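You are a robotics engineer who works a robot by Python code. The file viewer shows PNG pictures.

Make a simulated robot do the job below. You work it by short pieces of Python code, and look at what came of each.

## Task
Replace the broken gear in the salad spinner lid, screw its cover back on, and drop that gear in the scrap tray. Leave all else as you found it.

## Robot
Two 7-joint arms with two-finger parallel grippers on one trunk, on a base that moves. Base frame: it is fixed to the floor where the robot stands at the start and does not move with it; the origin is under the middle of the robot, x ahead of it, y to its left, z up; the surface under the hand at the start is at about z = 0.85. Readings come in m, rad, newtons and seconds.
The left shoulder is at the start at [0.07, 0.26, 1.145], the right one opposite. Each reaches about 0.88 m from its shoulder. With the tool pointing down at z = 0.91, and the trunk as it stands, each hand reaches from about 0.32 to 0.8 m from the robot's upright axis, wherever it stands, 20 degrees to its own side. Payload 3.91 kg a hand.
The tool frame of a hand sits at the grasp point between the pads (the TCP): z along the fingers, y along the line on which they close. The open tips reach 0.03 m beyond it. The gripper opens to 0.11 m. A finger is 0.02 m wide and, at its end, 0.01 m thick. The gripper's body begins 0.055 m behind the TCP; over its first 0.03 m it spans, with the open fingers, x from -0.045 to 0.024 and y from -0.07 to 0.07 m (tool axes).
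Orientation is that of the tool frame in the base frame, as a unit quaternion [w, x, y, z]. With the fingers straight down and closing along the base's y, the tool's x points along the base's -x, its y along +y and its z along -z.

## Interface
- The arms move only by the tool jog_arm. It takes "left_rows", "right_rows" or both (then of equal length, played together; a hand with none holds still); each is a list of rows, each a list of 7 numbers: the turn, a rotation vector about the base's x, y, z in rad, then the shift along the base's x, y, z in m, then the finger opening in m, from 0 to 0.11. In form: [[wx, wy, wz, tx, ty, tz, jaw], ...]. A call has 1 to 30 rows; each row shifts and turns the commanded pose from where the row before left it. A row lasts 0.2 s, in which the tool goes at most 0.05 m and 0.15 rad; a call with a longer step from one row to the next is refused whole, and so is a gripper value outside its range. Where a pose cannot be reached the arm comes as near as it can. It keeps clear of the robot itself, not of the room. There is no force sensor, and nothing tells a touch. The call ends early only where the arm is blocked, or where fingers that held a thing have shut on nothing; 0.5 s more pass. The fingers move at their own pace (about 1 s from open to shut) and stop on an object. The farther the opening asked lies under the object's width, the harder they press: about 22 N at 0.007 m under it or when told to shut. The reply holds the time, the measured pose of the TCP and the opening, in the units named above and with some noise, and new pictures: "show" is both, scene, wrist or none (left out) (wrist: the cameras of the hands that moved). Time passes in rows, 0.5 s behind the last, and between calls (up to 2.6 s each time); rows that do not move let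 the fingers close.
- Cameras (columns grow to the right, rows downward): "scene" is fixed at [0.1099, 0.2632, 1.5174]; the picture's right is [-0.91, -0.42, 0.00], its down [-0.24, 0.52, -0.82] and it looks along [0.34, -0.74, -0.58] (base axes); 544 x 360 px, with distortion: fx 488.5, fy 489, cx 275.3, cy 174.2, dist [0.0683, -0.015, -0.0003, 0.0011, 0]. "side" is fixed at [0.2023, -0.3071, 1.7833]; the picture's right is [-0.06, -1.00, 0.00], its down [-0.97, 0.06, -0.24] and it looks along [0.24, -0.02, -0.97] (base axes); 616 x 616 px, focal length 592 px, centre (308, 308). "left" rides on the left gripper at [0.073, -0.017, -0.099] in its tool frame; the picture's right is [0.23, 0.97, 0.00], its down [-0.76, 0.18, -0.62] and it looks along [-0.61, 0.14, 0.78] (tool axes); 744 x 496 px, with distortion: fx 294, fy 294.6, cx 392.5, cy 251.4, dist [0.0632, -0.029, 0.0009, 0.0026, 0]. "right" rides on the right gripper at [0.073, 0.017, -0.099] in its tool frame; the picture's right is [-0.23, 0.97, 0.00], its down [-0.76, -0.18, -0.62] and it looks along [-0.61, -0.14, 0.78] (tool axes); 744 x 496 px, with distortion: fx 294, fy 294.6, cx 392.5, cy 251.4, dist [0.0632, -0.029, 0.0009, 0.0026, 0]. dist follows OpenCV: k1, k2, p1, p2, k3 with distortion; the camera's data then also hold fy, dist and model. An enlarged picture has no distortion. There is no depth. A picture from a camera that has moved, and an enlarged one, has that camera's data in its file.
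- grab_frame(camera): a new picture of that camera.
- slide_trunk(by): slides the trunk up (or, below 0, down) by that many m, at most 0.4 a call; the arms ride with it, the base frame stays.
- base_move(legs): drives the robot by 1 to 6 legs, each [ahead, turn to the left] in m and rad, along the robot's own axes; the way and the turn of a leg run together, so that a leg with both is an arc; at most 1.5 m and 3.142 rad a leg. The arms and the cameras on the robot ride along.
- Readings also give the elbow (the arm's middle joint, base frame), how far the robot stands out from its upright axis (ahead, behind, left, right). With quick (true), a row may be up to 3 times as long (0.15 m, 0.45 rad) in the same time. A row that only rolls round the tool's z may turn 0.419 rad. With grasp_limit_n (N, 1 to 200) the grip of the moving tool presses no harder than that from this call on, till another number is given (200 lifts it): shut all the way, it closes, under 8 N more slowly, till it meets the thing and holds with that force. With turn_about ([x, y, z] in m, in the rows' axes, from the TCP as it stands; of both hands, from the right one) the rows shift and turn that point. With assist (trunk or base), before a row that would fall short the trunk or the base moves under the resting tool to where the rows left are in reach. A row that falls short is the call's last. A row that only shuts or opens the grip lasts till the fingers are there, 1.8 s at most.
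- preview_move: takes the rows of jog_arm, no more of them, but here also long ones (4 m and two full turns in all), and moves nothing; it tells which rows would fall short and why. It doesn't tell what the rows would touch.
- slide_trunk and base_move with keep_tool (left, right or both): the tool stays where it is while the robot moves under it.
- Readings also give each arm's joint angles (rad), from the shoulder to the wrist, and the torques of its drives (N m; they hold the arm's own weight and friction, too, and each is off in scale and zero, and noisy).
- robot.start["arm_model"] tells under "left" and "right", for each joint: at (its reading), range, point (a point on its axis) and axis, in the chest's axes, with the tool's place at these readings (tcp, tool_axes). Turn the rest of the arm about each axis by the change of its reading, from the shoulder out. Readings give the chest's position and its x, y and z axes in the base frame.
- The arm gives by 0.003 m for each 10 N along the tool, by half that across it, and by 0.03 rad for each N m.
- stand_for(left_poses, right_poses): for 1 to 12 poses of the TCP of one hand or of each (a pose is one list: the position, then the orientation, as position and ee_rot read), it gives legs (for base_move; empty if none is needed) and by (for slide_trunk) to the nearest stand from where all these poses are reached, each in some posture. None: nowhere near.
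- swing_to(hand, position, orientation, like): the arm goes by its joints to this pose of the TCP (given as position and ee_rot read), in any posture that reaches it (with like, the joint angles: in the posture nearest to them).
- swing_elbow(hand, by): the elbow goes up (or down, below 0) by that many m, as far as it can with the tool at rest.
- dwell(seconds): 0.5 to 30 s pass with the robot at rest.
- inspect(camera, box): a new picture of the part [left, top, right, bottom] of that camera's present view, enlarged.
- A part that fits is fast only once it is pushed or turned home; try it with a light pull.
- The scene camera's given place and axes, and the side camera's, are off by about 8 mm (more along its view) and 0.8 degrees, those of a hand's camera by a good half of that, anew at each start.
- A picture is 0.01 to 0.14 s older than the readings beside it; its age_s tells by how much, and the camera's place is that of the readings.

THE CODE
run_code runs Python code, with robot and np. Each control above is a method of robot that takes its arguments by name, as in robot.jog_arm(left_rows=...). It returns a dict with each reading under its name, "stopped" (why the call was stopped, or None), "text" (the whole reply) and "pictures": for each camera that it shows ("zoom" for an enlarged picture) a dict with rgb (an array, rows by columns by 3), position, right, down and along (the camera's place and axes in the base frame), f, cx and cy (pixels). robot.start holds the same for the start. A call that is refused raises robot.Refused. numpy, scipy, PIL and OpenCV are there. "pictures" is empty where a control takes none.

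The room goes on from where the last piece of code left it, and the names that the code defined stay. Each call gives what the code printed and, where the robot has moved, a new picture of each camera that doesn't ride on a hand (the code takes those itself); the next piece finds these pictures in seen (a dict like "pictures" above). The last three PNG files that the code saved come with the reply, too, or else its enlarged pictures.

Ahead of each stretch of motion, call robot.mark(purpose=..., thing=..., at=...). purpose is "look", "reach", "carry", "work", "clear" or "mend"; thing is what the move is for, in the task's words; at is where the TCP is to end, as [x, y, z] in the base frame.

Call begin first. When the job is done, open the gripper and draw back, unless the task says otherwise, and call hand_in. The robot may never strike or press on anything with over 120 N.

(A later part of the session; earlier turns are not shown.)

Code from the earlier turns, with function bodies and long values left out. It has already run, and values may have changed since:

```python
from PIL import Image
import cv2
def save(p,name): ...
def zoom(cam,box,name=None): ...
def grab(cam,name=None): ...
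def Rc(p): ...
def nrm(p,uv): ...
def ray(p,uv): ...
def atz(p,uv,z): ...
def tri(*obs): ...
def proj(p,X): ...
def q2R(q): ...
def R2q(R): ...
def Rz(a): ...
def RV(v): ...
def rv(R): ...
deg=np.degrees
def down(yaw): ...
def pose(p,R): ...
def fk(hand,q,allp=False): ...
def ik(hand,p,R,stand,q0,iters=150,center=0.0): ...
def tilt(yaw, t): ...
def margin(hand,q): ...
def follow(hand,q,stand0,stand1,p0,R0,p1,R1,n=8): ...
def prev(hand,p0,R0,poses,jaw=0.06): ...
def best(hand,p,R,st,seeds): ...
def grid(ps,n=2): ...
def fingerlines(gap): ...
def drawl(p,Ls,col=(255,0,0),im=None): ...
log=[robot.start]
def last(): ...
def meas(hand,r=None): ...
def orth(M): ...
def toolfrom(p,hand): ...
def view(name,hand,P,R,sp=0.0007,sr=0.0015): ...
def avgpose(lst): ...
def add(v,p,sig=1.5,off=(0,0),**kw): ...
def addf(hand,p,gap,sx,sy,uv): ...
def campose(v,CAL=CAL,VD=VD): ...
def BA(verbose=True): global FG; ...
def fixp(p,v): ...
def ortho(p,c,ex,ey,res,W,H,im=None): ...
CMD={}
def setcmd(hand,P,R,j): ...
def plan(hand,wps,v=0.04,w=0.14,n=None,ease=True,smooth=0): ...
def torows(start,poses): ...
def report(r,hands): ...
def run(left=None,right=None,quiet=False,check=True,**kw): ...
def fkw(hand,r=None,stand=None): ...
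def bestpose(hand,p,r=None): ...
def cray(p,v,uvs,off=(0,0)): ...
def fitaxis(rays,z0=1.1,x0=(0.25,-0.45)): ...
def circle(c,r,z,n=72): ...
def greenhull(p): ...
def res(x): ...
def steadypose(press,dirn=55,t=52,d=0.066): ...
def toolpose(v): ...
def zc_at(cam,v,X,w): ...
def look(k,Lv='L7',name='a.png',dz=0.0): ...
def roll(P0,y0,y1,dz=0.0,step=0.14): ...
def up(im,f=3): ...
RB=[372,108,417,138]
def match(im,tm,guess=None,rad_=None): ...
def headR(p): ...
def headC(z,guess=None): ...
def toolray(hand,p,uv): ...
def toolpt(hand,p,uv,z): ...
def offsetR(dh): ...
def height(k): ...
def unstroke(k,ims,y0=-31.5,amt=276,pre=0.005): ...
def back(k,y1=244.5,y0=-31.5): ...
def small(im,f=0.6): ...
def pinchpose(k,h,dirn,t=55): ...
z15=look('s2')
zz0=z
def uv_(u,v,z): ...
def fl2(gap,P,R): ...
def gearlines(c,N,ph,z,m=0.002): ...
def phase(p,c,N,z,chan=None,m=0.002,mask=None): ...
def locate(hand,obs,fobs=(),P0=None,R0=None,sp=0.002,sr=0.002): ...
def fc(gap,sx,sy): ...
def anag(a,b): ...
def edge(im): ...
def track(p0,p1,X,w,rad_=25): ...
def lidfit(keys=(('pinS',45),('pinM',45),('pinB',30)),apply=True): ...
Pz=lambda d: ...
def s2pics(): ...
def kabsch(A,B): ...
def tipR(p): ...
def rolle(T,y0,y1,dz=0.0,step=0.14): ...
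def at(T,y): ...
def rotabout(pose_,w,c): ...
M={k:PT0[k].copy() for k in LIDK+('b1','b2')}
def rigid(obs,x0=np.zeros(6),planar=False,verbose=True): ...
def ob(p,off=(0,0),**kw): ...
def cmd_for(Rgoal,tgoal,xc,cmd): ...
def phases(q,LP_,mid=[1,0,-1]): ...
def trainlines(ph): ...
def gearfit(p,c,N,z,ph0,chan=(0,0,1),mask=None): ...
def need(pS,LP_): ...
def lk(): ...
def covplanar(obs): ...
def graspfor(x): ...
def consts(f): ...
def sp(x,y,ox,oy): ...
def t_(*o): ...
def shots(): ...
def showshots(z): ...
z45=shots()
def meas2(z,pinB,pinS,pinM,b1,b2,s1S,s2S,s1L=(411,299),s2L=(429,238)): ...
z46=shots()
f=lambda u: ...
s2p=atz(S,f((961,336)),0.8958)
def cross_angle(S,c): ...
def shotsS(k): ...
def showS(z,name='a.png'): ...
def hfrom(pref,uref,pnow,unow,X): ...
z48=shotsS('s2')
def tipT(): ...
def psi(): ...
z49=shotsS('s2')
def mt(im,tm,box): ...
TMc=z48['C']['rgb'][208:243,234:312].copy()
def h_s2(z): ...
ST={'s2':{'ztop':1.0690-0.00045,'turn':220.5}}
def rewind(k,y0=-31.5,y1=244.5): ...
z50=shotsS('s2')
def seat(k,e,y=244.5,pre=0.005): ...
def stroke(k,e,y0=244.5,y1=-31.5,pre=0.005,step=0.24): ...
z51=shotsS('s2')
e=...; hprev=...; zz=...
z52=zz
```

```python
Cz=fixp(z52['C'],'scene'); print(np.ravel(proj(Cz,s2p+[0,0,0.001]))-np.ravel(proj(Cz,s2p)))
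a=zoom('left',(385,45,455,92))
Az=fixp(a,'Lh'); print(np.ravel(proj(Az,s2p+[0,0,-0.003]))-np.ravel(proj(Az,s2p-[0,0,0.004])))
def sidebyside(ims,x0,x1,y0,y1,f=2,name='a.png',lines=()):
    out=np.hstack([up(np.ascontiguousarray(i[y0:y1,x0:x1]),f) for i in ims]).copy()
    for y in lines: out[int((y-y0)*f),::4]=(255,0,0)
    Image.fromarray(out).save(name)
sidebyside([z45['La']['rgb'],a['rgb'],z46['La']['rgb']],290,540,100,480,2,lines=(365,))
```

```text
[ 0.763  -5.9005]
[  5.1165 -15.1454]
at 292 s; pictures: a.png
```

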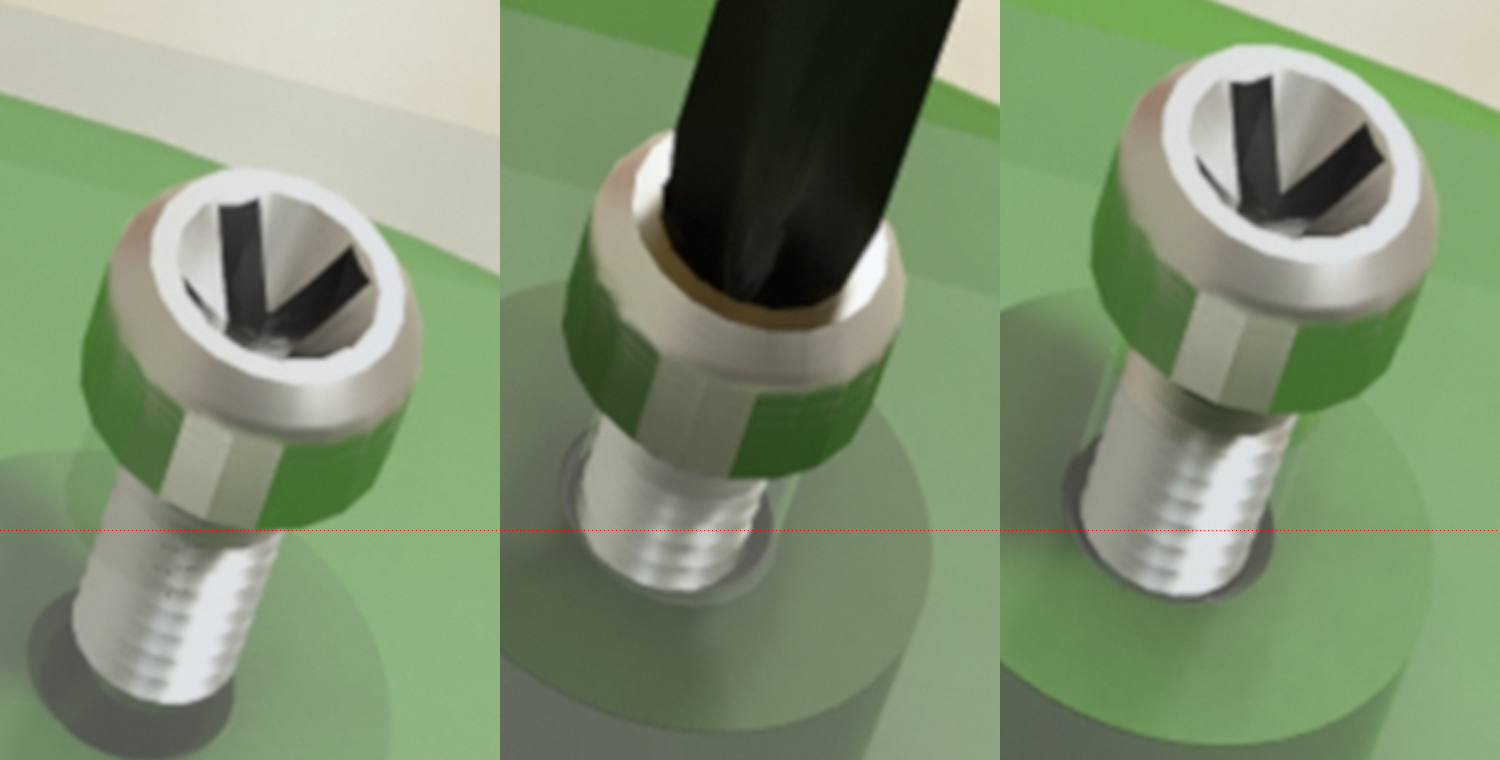

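```python
A5=fixp(z45['La'],'Lh'); X=atz(A5,(729,218),0.8891)
hs=np.linspace(0,0.007,141); print('thick',hs[np.argmin([np.linalg.norm(np.ravel(proj(A5,X-[0,0,h]))-(697,288)) for h in hs])])
c=[]
for n,v in list(globals().items()):
    if isinstance(v,dict):
        if 'rgb' in v and 'f' in v: items=[(None,v)]
        else: items=[(k,p) for k,p in v.items() if isinstance(p,dict) and 'rgb' in p and 'f' in p]
        for k,p in items:
            if abs(p['position'][2]-1.5174)<0.02 and p['f']>5000:
                u=np.ravel(proj(fixp(p,'scene') if abs(p['position'][2]-1.5174)<1e-4 else p,M['s2']))
                if 50<u[0]<500 and 50<u[1]<320: c.append((n,k,int(p['f']),np.round(u)))
print(c)
```

```text
thick 0.00495
[('z6', 'Ct', 6754, array([225.,  59.])), ('z15', 'C', 7574, array([265., 214.])), ('zz0', None, 7574, array([265., 214.])), ('zz1', None, 7574, array([265., 214.])), ('b2', None, 7574, array([265., 214.])), ('zz', 'C', 7574, array([326., 230.])), ('z45', 'C', 6678, array([374., 197.])), ('z46', 'C', 6678, array([374., 197.])), ('z47', 'C', 7574, array([326., 230.])), ('Cz', None, 7574, array([326., 230.])), ('z48', 'C', 7574, array([326., 230.])), ('z49', 'C', 7574, array([326., 230.])), ('z50', 'C', 7574, array([326., 230.])), ('z51', 'C', 7574, array([326., 230.])), ('z52', 'C', 7574, array([326., 230.]))]
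at 292 s; pictures: none, as the robot has not moved
```

```python
sidebyside([z15['C']['rgb'],zz0['rgb'],z52['C']['rgb']],180,340,170,330,3)
```

```text
at 292 s; pictures: a.png
```

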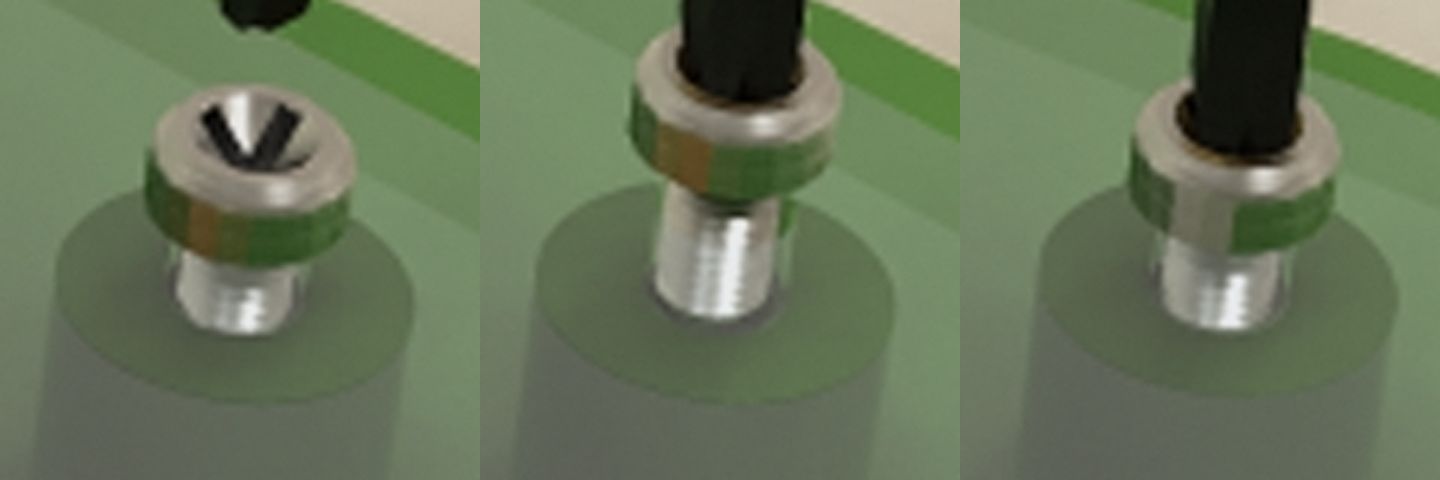

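```python
def tq7(r): return r['right_joint torques'][6]
def snug(k,y,ymin=-31.5,st=5,thr=0.22,base=-0.28,maxn=40):
    T=tipT(); hist=[]
    for i in range(maxn):
        if y-st<ymin: break
        y-=st; T=T-[0,0,0.0008*st/360]
        r=run(right=[at(T,y)],quiet=True,check=False)
        ST[k]['turn']+=st; ST[k]['ztop']-=0.0008*st/360
        Pm,Rm=meas('right')
        hist.append((y,tq7(r),r['right_finger_gap'],round(rv(Rm@CMD['right'][1].T)[2]*1000,1),round((Pm-CMD['right'][0])[2]*1000,1)))
        if tq7(r)-base>thr or abs(r['right_finger_gap']-0.0292)>0.0004 or r['stopped']: break
    print([tuple(float(v) for v in h) for h in hist]); return y
e=rewind('s2')
r=stroke('s2',e,244.5,185,pre=0.0055,step=0.15)
zA=shotsS('s2')
print(tq7(r))
if tq7(r)<-0.1:
    ycur=snug('s2',185,maxn=14)
else: ycur=185
z53=shotsS('s2'); showS(z53); print(h_s2(zA),h_s2(z53),ST)
sidebyside([z15['C']['rgb'],zA['C']['rgb'],z53['C']['rgb']],180,340,170,330,3,name='b.png')
```

```text
rewind: e [0.18 0.65 0.  ] sc 0.080 tip [349.5 247. ] q7 -2.346 tq7 -0.25 None
stroke: turn 1354.0 dP [1.8 0.8 3.1] dR [-8.3  5.6 -7.2] tq [19.77, 4.61, 0.92, -3.45, 0.47, 0.08, -0.24] gap 0.0292 0.0452 None
-0.24
[(180.0, -0.25, 0.0292, 0.0, 2.5), (175.0, -0.38, 0.0292, -6.8, 2.5), (170.0, -0.3, 0.0292, -3.7, 2.5), (165.0, -0.29, 0.0292, -7.0, 2.5), (160.0, -0.31, 0.0292, -6.9, 2.5), (155.0, -0.24, 0.0292, -3.2, 2.4), (150.0, -0.24, 0.0292, -0.3, 2.4), (145.0, -0.36, 0.0292, -4.8, 2.5), (140.0, -0.35, 0.0292, 0.2, 2.5), (135.0, -0.33, 0.0292, -3.1, 2.5), (130.0, -0.44, 0.0292, -1.0, 2.5), (125.0, -0.4, 0.0292, -4.9, 3.2), (120.0, -0.48, 0.0292, -0.0, 2.2), (115.0, -0.32, 0.0292, -6.0, 2.1)]
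(np.float64(1.1736756503582), array([231.9219, 224.3579]), np.float32(0.84795284)) (np.float64(1.035038430492083), array([231.8655, 225.1898]), np.float32(0.8638514)) {'s2': {'ztop': 1.0658755555555548, 'turn': 1424.0}}
at 307 s; pictures: scene, side, a.png, b.png
```

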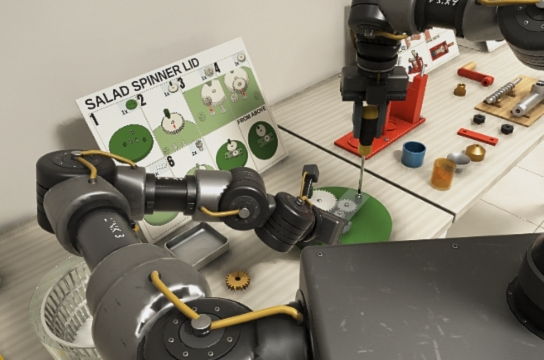

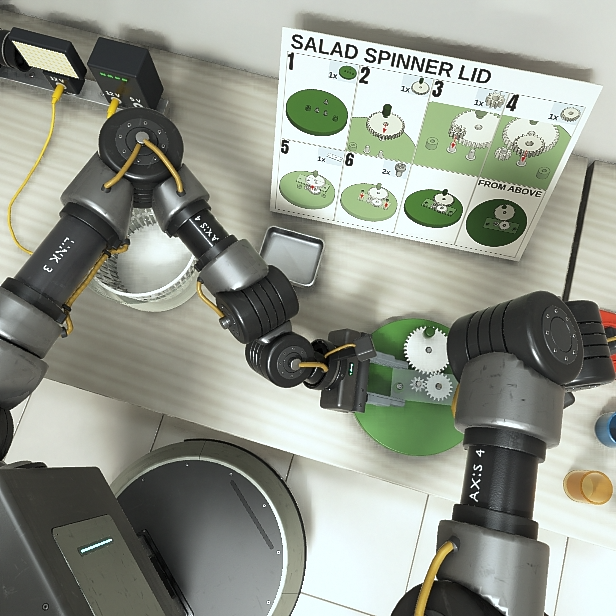

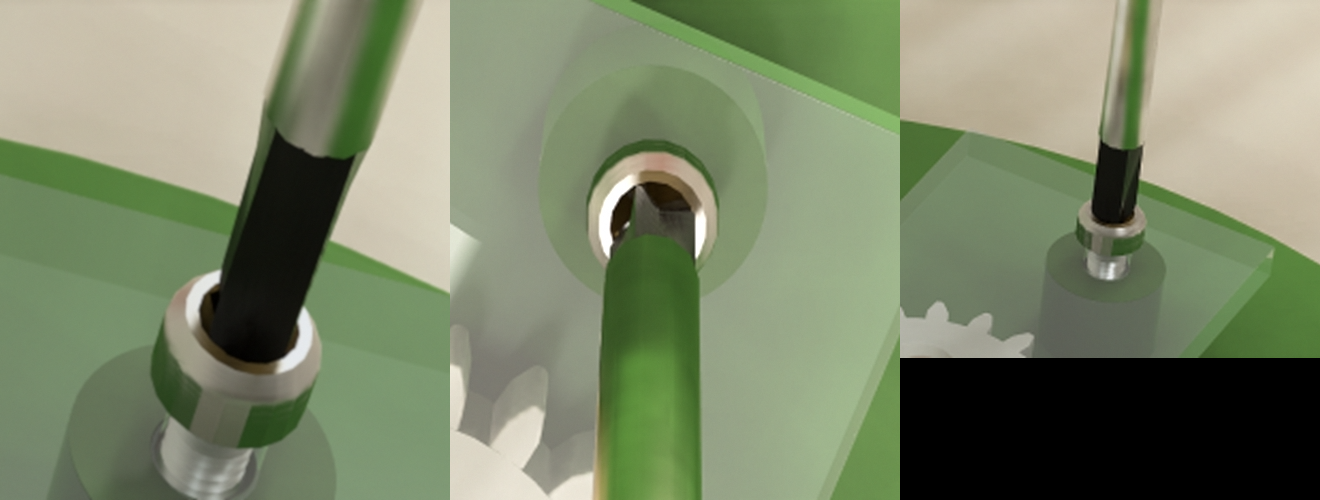

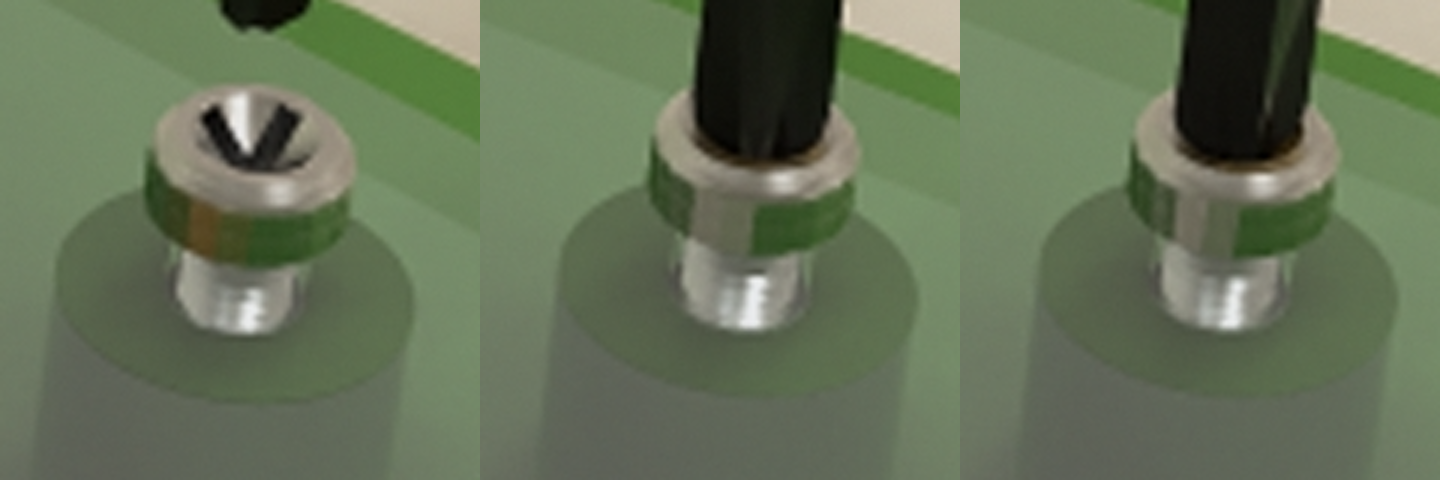

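```python
def snug2(k,y,ymin=-31.5,st=5,thr=0.2,base=-0.32,maxn=10):
    T=tipT(); hist=[]; ims=[]
    for i in range(maxn):
        if y-st<ymin: break
        y-=st; T=T-[0,0,0.0008*st/360]
        r=run(right=[at(T,y)],quiet=True,check=False)
        ST[k]['turn']+=st; ST[k]['ztop']-=0.0008*st/360
        Pm,Rm=meas('right')
        pr=zoom('right',tuple(RB)); t=tipR(pr); ims.append(pr['rgb'][120:320,270:430])
        hist.append((y,tq7(r),r['right_finger_gap'],round(rv(Rm@CMD['right'][1].T)[2]*1000,1),round((Pm-CMD['right'][0])[2]*1000,1),*np.ravel(t)[:2]))
        if tq7(r)-base>thr or abs(r['right_finger_gap']-0.0292)>0.00025 or r['stopped'] or np.abs(np.ravel(t)[:2]-(349,243)).max()>22: break
    for h in hist: print(tuple(float(v) for v in h))
    Image.fromarray(np.hstack(ims[-9:])).save('c.png')
    return y
ycur=snug2('s2',ycur,maxn=8)
z54=shotsS('s2'); showS(z54); print(h_s2(z54),ST)
```

```text
(110.0, -0.23, 0.0292, 0.8, 2.1, 350.5, 232.0)
(105.0, -0.29, 0.0292, -3.6, 2.1, 350.0, 231.0)
(100.0, -0.31, 0.0292, 2.4, 2.2, 350.0, 231.0)
(95.0, -0.24, 0.0292, -2.3, 2.2, 350.0, 231.0)
(90.0, -0.43, 0.0292, 0.0, 3.2, 350.0, 231.0)
(85.0, -0.25, 0.0292, -4.7, 3.1, 350.0, 230.0)
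(80.0, -0.36, 0.0292, 0.4, 3.4, 349.5, 231.0)
(75.0, -0.35, 0.0292, -6.4, 3.4, 350.0, 231.0)
(np.float64(0.9785381098588308), array([231.8891, 225.5288]), np.float32(0.82137734)) {'s2': {'ztop': 1.0657866666666653, 'turn': 1464.0}}
at 313 s; pictures: scene, side, c.png, a.png
```

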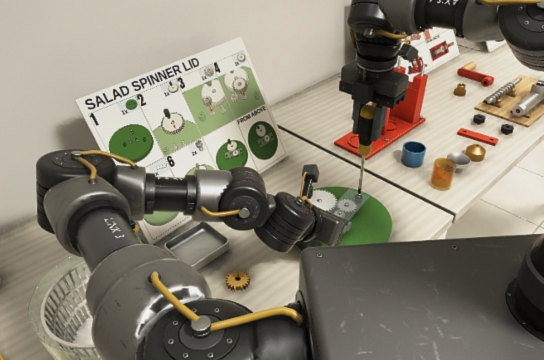

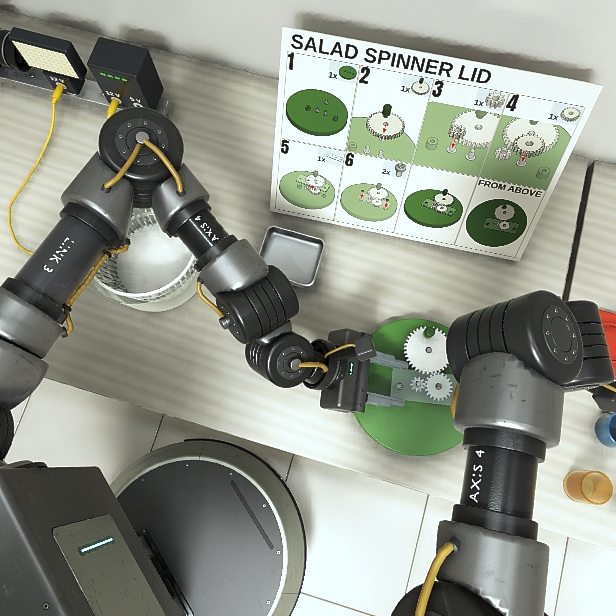

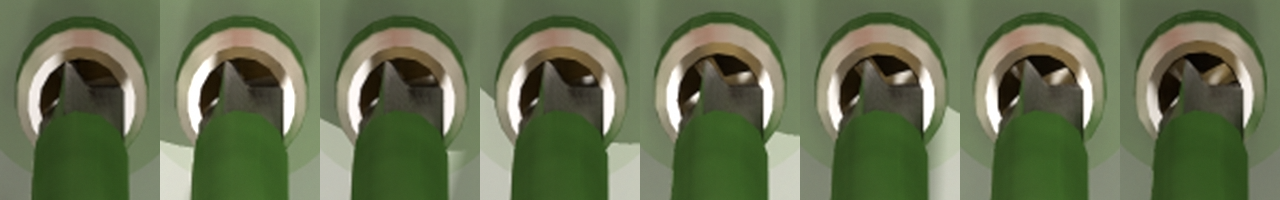

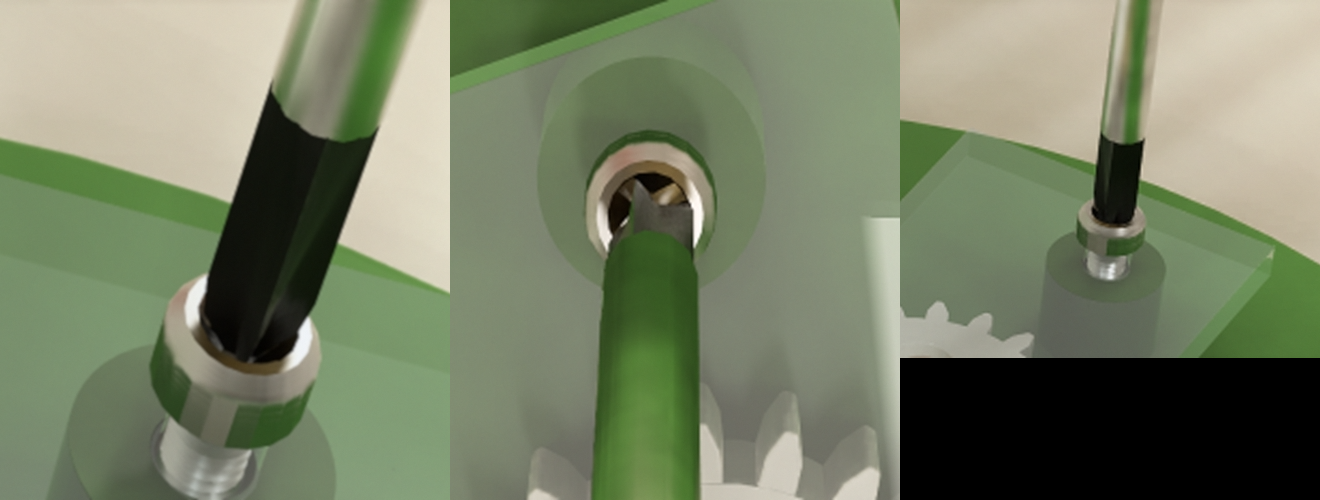

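```python
Pm,Rm=meas('right'); print('T',tipT(),'cmd',CMD['right'][0],'meas',Pm,'dR',rv(Rm@CMD['right'][1].T)*1000)
print('tip by meas',Pm+Rm@np.array([0.002,-0.0002,0.1728]), Pm+Rm@np.array([0.001,-0.0002,0.1728]))
for r_ in log[-28:]:
    if 'right_position' in r_:
        P_=np.array(r_['right_position']); R_=q2R(r_['right_ee_rot'])
        print(round(r_['time'],1),np.round(deg(np.arctan2(-R_[1,0],-R_[0,0]))),P_,np.round(P_+R_@np.array([0.001,-0.0002,0.1728]),4),r_['right_joint torques'])
p=zoom('right',(290,90,500,300)); save(p,'a.png')
sidebyside([z15['C']['rgb'],z54['C']['rgb']],180,340,170,330,4,name='b.png')
```

```text
T [ 0.2884 -0.543   1.0603] cmd [ 0.2885 -0.542   1.0603] meas [ 0.2886 -0.5409  1.0637] dR [-5.6105  0.7386 -6.3888]
tip by meas [ 0.2881 -0.5439  0.8909] [ 0.2884 -0.5429  0.8909]
277.1 -116.0 [ 0.2903 -0.5445  1.0723] [ 0.2906 -0.5435  0.8995] [19.5, 5.03, -0.45, -4.22, 0.11, -0.01, -0.22]
282.5 -31.0 [ 0.289  -0.5444  1.0637] [ 0.2879 -0.5447  0.8909] [18.85, 4.13, 0.63, -3.6, 0.03, -0.12, -0.39]
286.0 -116.0 [ 0.2888 -0.5442  1.072 ] [ 0.29   -0.5434  0.8992] [18.78, 5.57, 0.01, -4.3, 0.09, -0.15, -0.3]
291.8 -32.0 [ 0.2909 -0.544   1.064 ] [ 0.2898 -0.544   0.8912] [18.71, 3.66, 0.79, -2.99, 0.1, 0.43, -0.42]
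295.3 -116.0 [ 0.2889 -0.5454  1.0707] [ 0.29   -0.5451  0.8979] [18.37, 4.83, -0.13, -4.32, 0.14, -0.03, -0.25]
298.2 -175.0 [ 0.2892 -0.5425  1.0636] [ 0.2892 -0.5436  0.8908] [19.77, 4.61, 0.92, -3.45, 0.47, 0.08, -0.24]
298.6 -180.0 [ 0.2874 -0.5431  1.063 ] [ 0.2884 -0.5439  0.8902] [18.54, 3.41, 0.1, -4.08, 0.29, 0.05, -0.25]
299.2 175.0 [ 0.2871 -0.5436  1.063 ] [ 0.2888 -0.5442  0.8902] [19.87, 3.22, 1.51, -3.22, 0.03, 0.18, -0.38]
299.9 170.0 [ 0.2871 -0.5433  1.063 ] [ 0.2884 -0.544   0.8902] [19.06, 4.29, 1.05, -3.23, 0.23, 0.22, -0.3]
300.6 165.0 [ 0.2872 -0.5431  1.063 ] [ 0.2884 -0.5442  0.8902] [18.82, 3.23, 0.87, -3.79, 0.02, 0.21, -0.29]
301.3 160.0 [ 0.2875 -0.543   1.063 ] [ 0.289  -0.5443  0.8902] [19.5, 4.13, 0.95, -4.01, 0.11, 0.25, -0.31]
301.9 155.0 [ 0.2878 -0.5432  1.0629] [ 0.2886 -0.5445  0.8901] [18.73, 3.31, 0.56, -3.03, -0.13, 0.39, -0.24]
302.5 150.0 [ 0.2887 -0.5432  1.0629] [ 0.2891 -0.5444  0.8901] [18.58, 3.74, 0.76, -3.32, -0.1, 0.35, -0.24]
303.0 145.0 [ 0.2885 -0.5431  1.0629] [ 0.2891 -0.5445  0.8901] [19.04, 4.55, 0.38, -2.9, 0.04, 0.44, -0.36]
303.6 140.0 [ 0.2886 -0.5432  1.0629] [ 0.2888 -0.5445  0.8901] [18.91, 3.9, 0.74, -3.51, -0.12, 0.35, -0.35]
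304.2 135.0 [ 0.2886 -0.5432  1.0629] [ 0.2884 -0.5445  0.8901] [19.11, 4.29, 1.05, -2.99, -0.04, 0.46, -0.33]
304.9 130.0 [ 0.2884 -0.5429  1.0629] [ 0.2888 -0.5445  0.8901] [19.06, 4.08, 0.83, -3.45, 0.13, 0.38, -0.44]
305.7 125.0 [ 0.289  -0.5408  1.0636] [ 0.2894 -0.5429  0.8908] [18.82, 4.46, 0.97, -3.58, 0.15, 0.23, -0.4]
306.6 120.0 [ 0.2879 -0.5422  1.0626] [ 0.2878 -0.5437  0.8898] [18.83, 4.01, 1.0, -2.83, 0.06, 0.44, -0.48]
307.1 115.0 [ 0.2877 -0.5421  1.0625] [ 0.2873 -0.5431  0.8897] [18.92, 4.07, 0.5, -3.49, -0.1, 0.44, -0.32]
307.8 110.0 [ 0.2882 -0.5419  1.0625] [ 0.2878 -0.5429  0.8897] [19.49, 3.87, 0.65, -3.01, 0.16, 0.24, -0.23]
308.6 105.0 [ 0.2882 -0.5417  1.0625] [ 0.2877 -0.5432  0.8897] [19.6, 4.45, 0.63, -3.54, 0.23, 0.25, -0.29]
309.2 100.0 [ 0.2879 -0.5418  1.0625] [ 0.2873 -0.5433  0.8897] [18.96, 4.31, 0.25, -3.48, 0.09, 0.05, -0.31]
309.8 95.0 [ 0.2879 -0.5417  1.0625] [ 0.2877 -0.5432  0.8897] [18.87, 4.24, 0.63, -3.51, 0.06, -0.09, -0.24]
310.7 90.0 [ 0.2885 -0.5413  1.0635] [ 0.2885 -0.5421  0.8907] [20.41, 3.56, 0.69, -3.66, 0.09, -0.05, -0.43]
311.3 85.0 [ 0.2886 -0.5411  1.0634] [ 0.2887 -0.5426  0.8906] [19.67, 4.77, 0.27, -3.67, 0.09, -0.12, -0.25]
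312.2 80.0 [ 0.2885 -0.5412  1.0637] [ 0.2887 -0.543   0.8909] [20.08, 4.56, 0.52, -3.64, -0.02, -0.06, -0.36]
312.7 75.0 [ 0.2886 -0.5409  1.0637] [ 0.2884 -0.5429  0.8909] [18.9, 5.17, -0.23, -3.59, 0.01, -0.14, -0.35]
at 313 s; pictures: a.png, b.png
```

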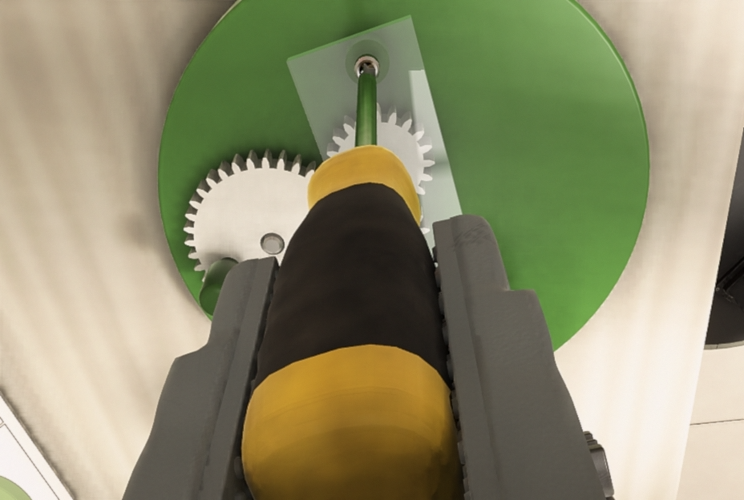

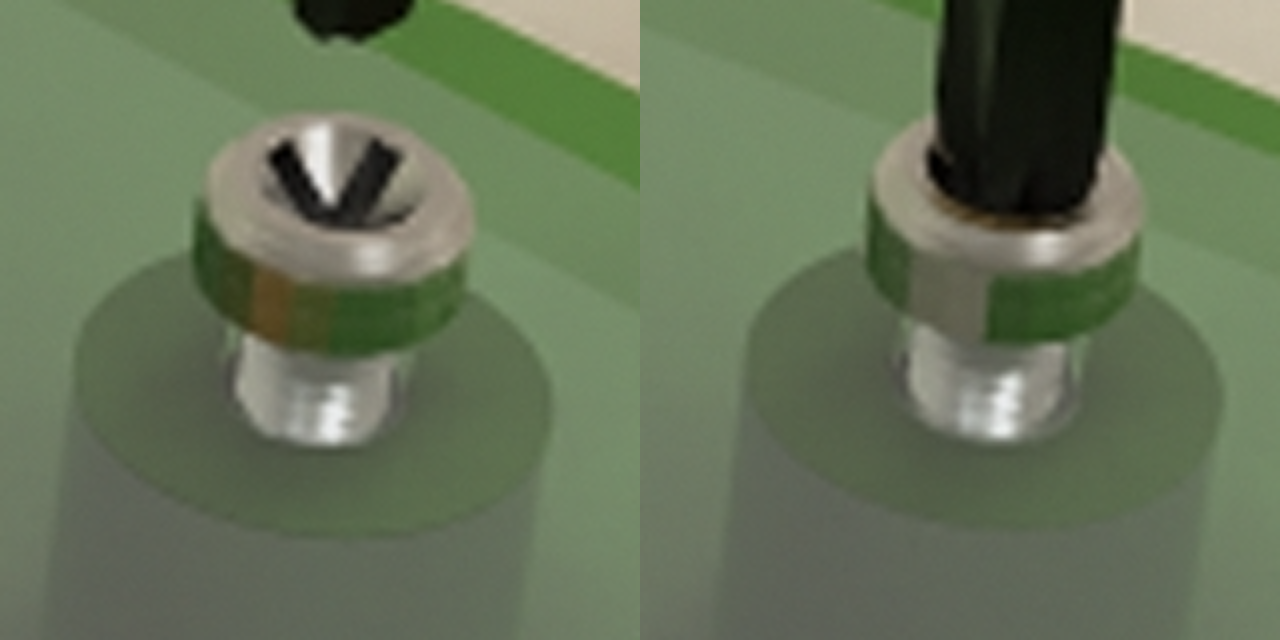

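```python
ECC=np.array([0.002,-0.0002,0.0])
T0=tipT(); Tc=np.array([0.2880,-0.5450,1.0630])
ps=[at(T0+(Tc-T0)*min(1,(i+1)/3),y) for i,y in enumerate(np.linspace(75,17,9)[1:])]
ps+=[at(np.r_[Tc[:2],z],17) for z in (1.061,1.059,1.0575)]
r=run(right=ps)
z55=shotsS('s2'); showS(z55); print(h_s2(z55),tipR(z55['R']))
```

```text
right t 315.1 pos [ 0.2899 -0.544   1.0632] dP [0.  0.2 5.7] dR [-3.7 -2.6 -1.6] gap 0.0292 q [2.119, -0.234, -2.271, 0.887, -1.271, 0.923, 1.297] tq [16.39, 3.67, 0.13, -2.71, 0.1, -0.08, -0.19] chest z 1.1449
(np.float64(1.0066622932751974), array([231.8565, 225.36  ]), np.float32(0.8385641)) [349.5 230. ]
at 315 s; pictures: scene, side, a.png
```

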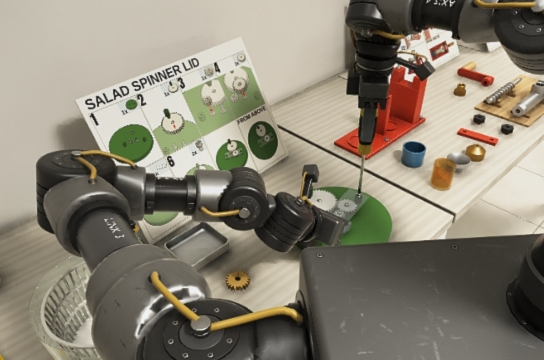

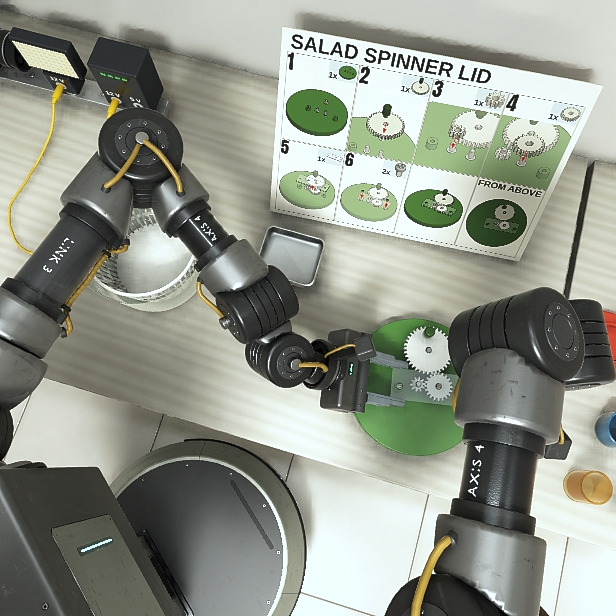

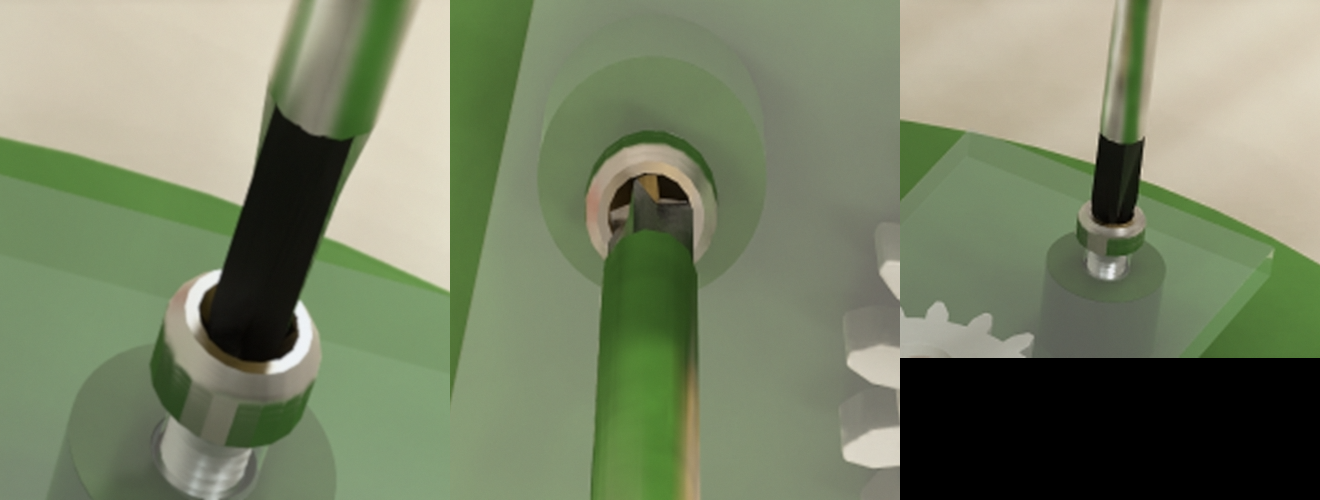

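```python
ycur=snug2('s2',17,maxn=5,st=5)
z56=shotsS('s2'); showS(z56); print(h_s2(z56))
```

```text
(12.0, -0.37, 0.0292, -7.1, 6.9, 349.5, 229.0)
(7.0, -0.26, 0.0292, -0.1, 4.0, 349.5, 229.0)
(2.0, -0.32, 0.0292, -4.9, 4.0, 348.5, 228.0)
(-3.0, -0.41, 0.0292, -3.6, 5.4, 349.0, 229.0)
(-8.0, -0.26, 0.0292, 1.6, 5.2, 348.5, 228.0)
(np.float64(0.9597114413976668), array([231.7146, 225.6417]), np.float32(0.85349506))
at 318 s; pictures: scene, side, c.png, a.png
```

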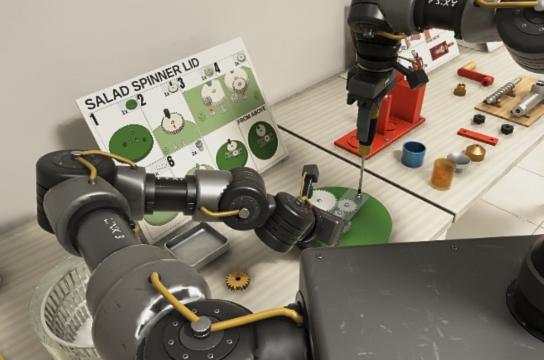

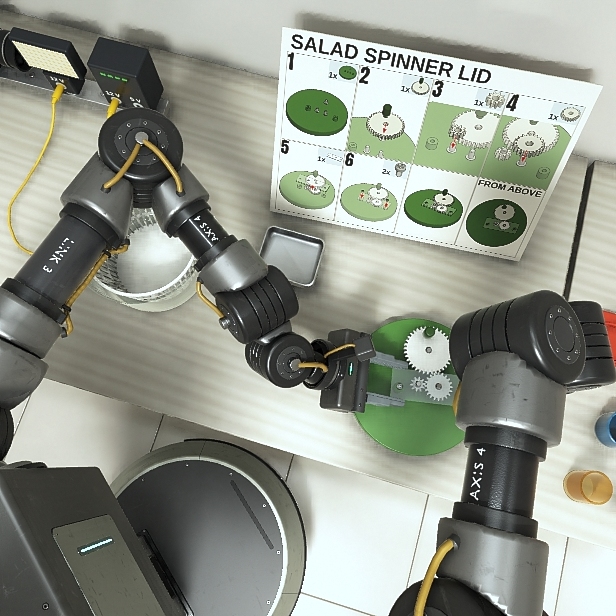

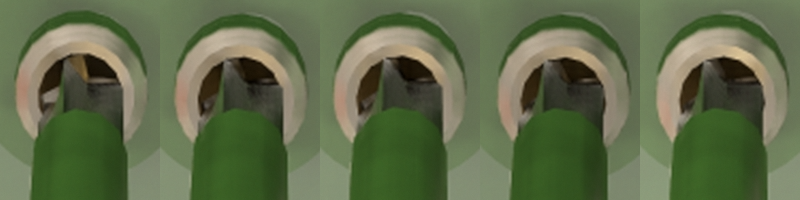

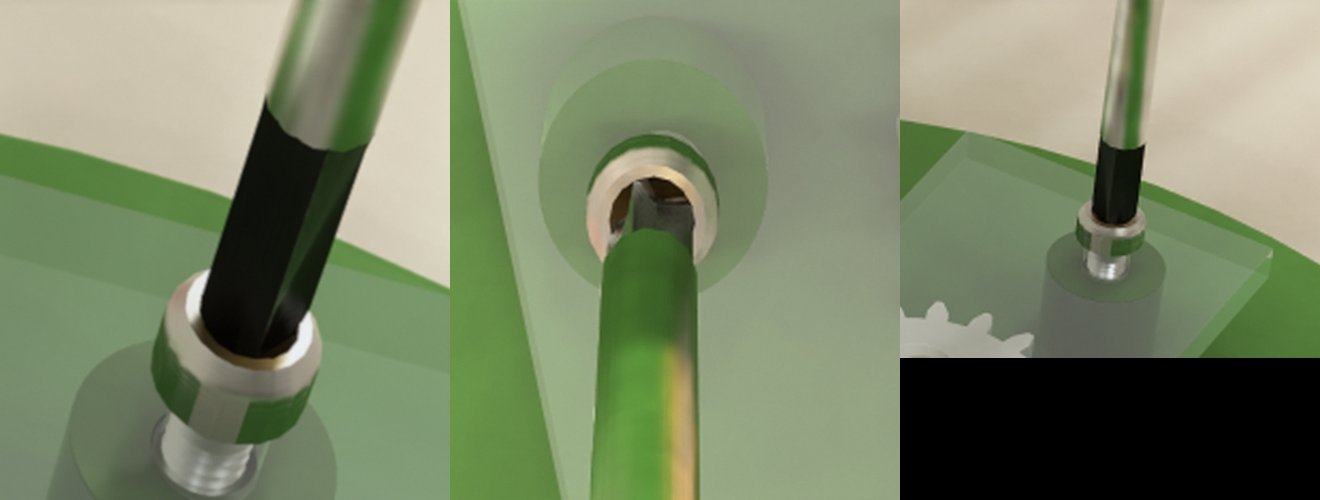

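```python
ycur=snug2('s2',ycur,maxn=4,st=5)
z57=shotsS('s2'); showS(z57); print(h_s2(z57))
sidebyside([z55['R']['rgb'],z56['R']['rgb'],z57['R']['rgb']],270,430,120,290,3,name='b.png')
```

```text
(-13.0, -0.34, 0.0292, -5.7, 5.2, 349.0, 229.0)
(-18.0, -0.24, 0.0292, 1.0, 5.5, 349.0, 228.0)
(-23.0, -0.31, 0.0292, -5.5, 5.5, 349.0, 228.0)
(-28.0, -0.3, 0.0292, -4.2, 5.5, 349.0, 228.0)
(np.float64(0.9053142930070557), array([231.6552, 225.9681]), np.float32(0.8491613))
at 321 s; pictures: scene, side, c.png, a.png, b.png
```

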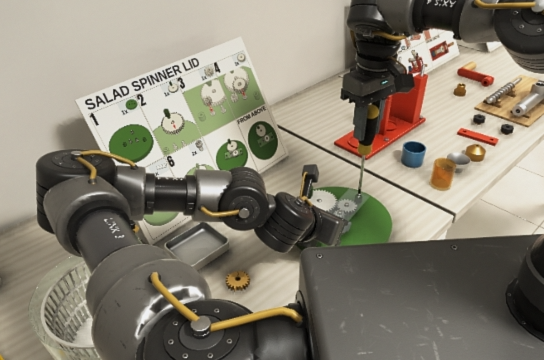

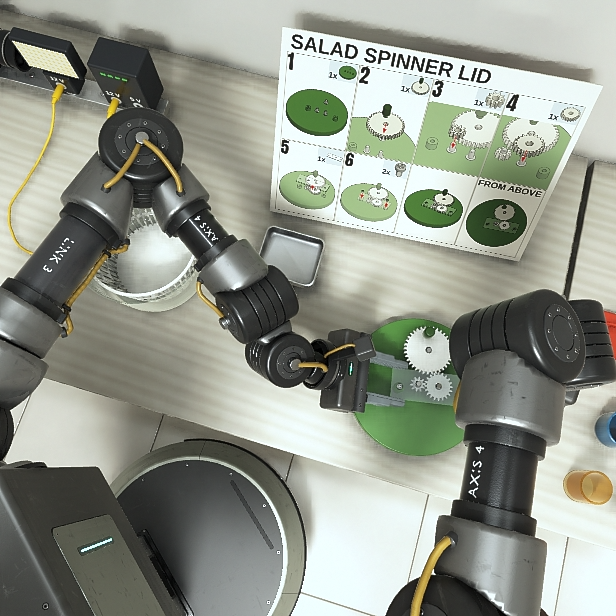

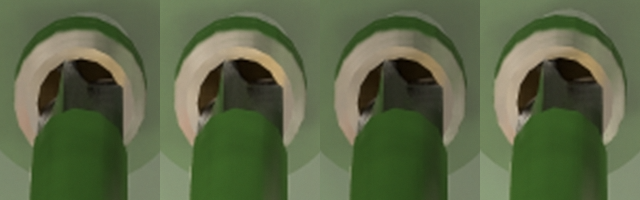

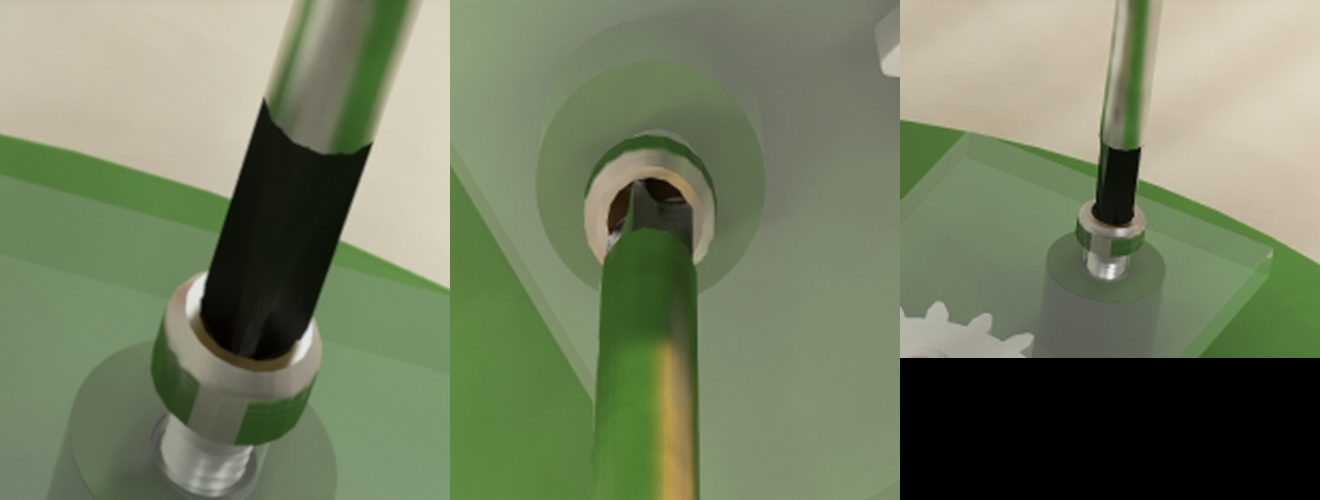

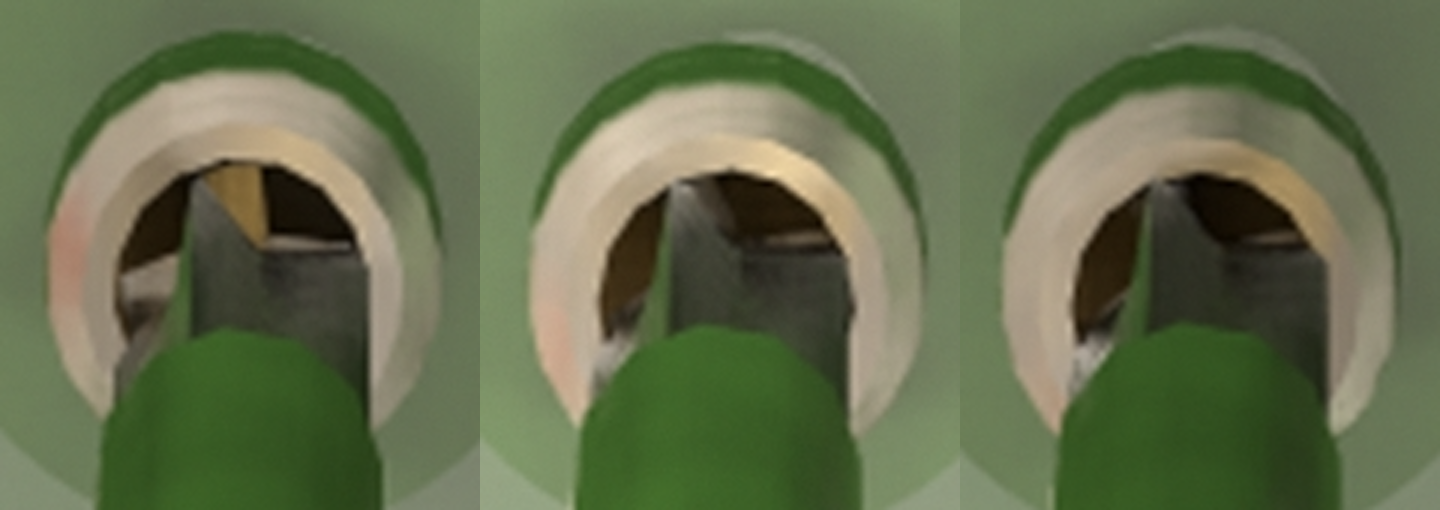

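```python
ST['s2']['ztop']=1.0657; ST['s2']['turn']=1475
def rewind(k,y0=-31.5,y1=244.5):
    T=tipT(); z0=T[2]; T[2]=ST[k]['ztop']+0.003
    ps=[at(np.r_[T[:2],(z0+T[2])/2],y0),at(T,y0)]+rolle(T,y0,y1,0.0,step=0.40)
    r=run(right=ps,quick=True,quiet=True)
    e,s,t=offsetR(0.0032)[:3]
    print('rewind: T',np.round(T,4),'e',np.round(e*1000,2),'sc %.3f'%s,'tip',t,'q7',r['right_joint angles'][6],'tq7',r['right_joint torques'][6],r['stopped'])
    return e
e=rewind('s2',-28,157)
z58=shotsS('s2'); showS(z58); print(h_s2(z58))
sidebyside([z15['C']['rgb'],z58['C']['rgb']],180,340,170,330,4,name='b.png')
```

```text
rewind: T [ 0.288  -0.545   1.0687] e [1.33 0.54 0.  ] sc 0.078 tip [347.5 228. ] q7 -0.883 tq7 -0.29 None
(np.float64(0.9929738829533257), array([231.4913, 225.4422]), np.float32(0.82082325))
at 323 s; pictures: scene, side, a.png, b.png
```

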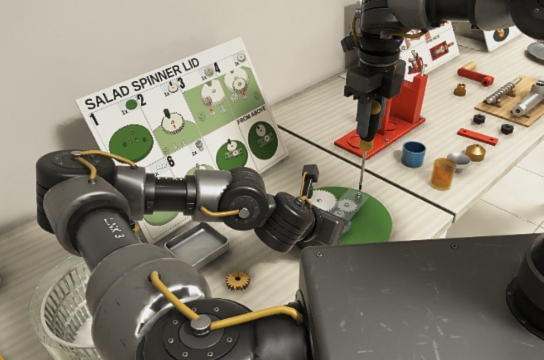

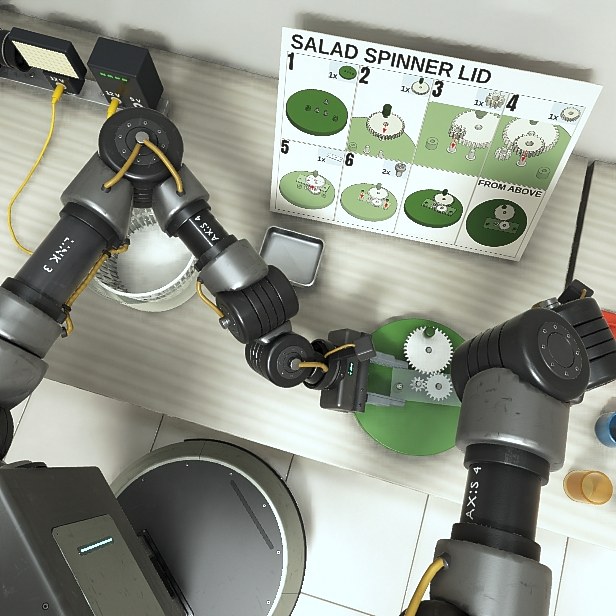

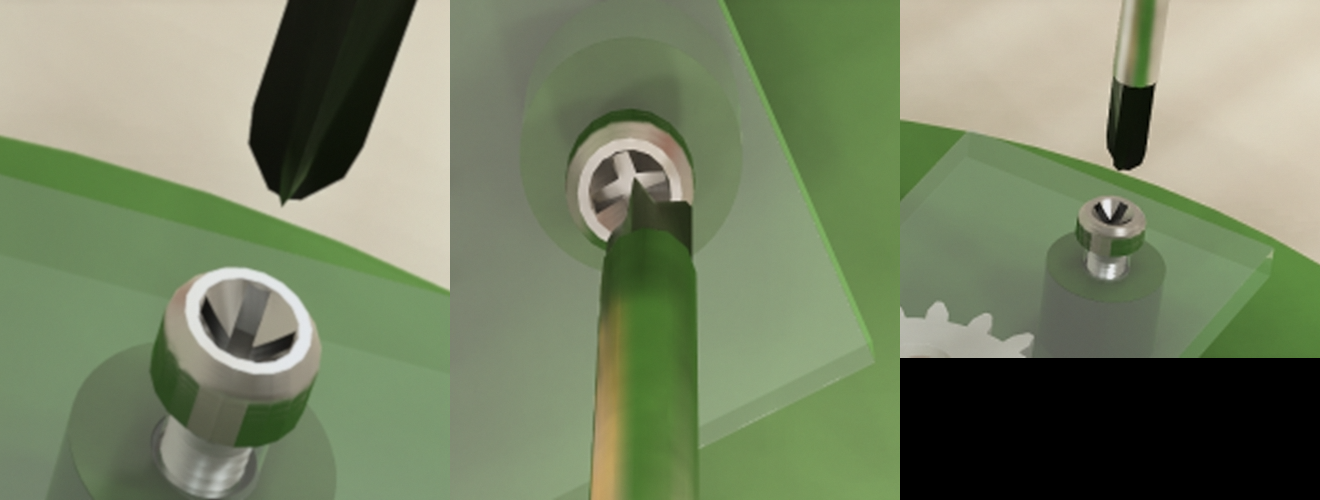

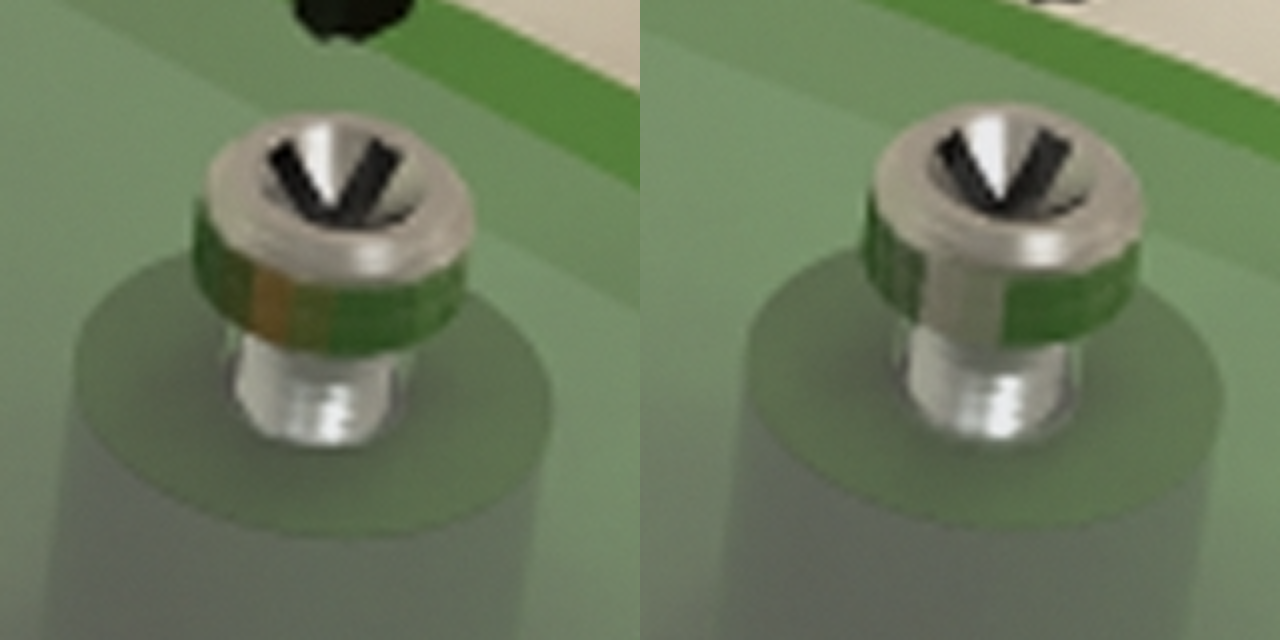

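```python
Lz=fixp(z58['L'],'Lh'); Cz=fixp(z58['C'],'scene')
tp=tri((Lz,(460,200)),(Cz,(285,168))); hd=tri((Lz,(417,319)),(Cz,(271,210)))
print(tp,hd,(hd[0]-tp[0])*1000, offsetR(0.0058)[0], meas('right')[0]-CMD['right'][0])
```

```text
(array([ 0.2874, -0.5464,  0.8998]), array([0.0001, 0.0001])) (array([ 0.2882, -0.5447,  0.8937]), array([0.0002, 0.0002])) [ 0.7474  1.682  -6.0904] [0.0008 0.001  0.    ] [-0.0004 -0.0007  0.0028]
at 323 s; pictures: 850_zoom.png
```

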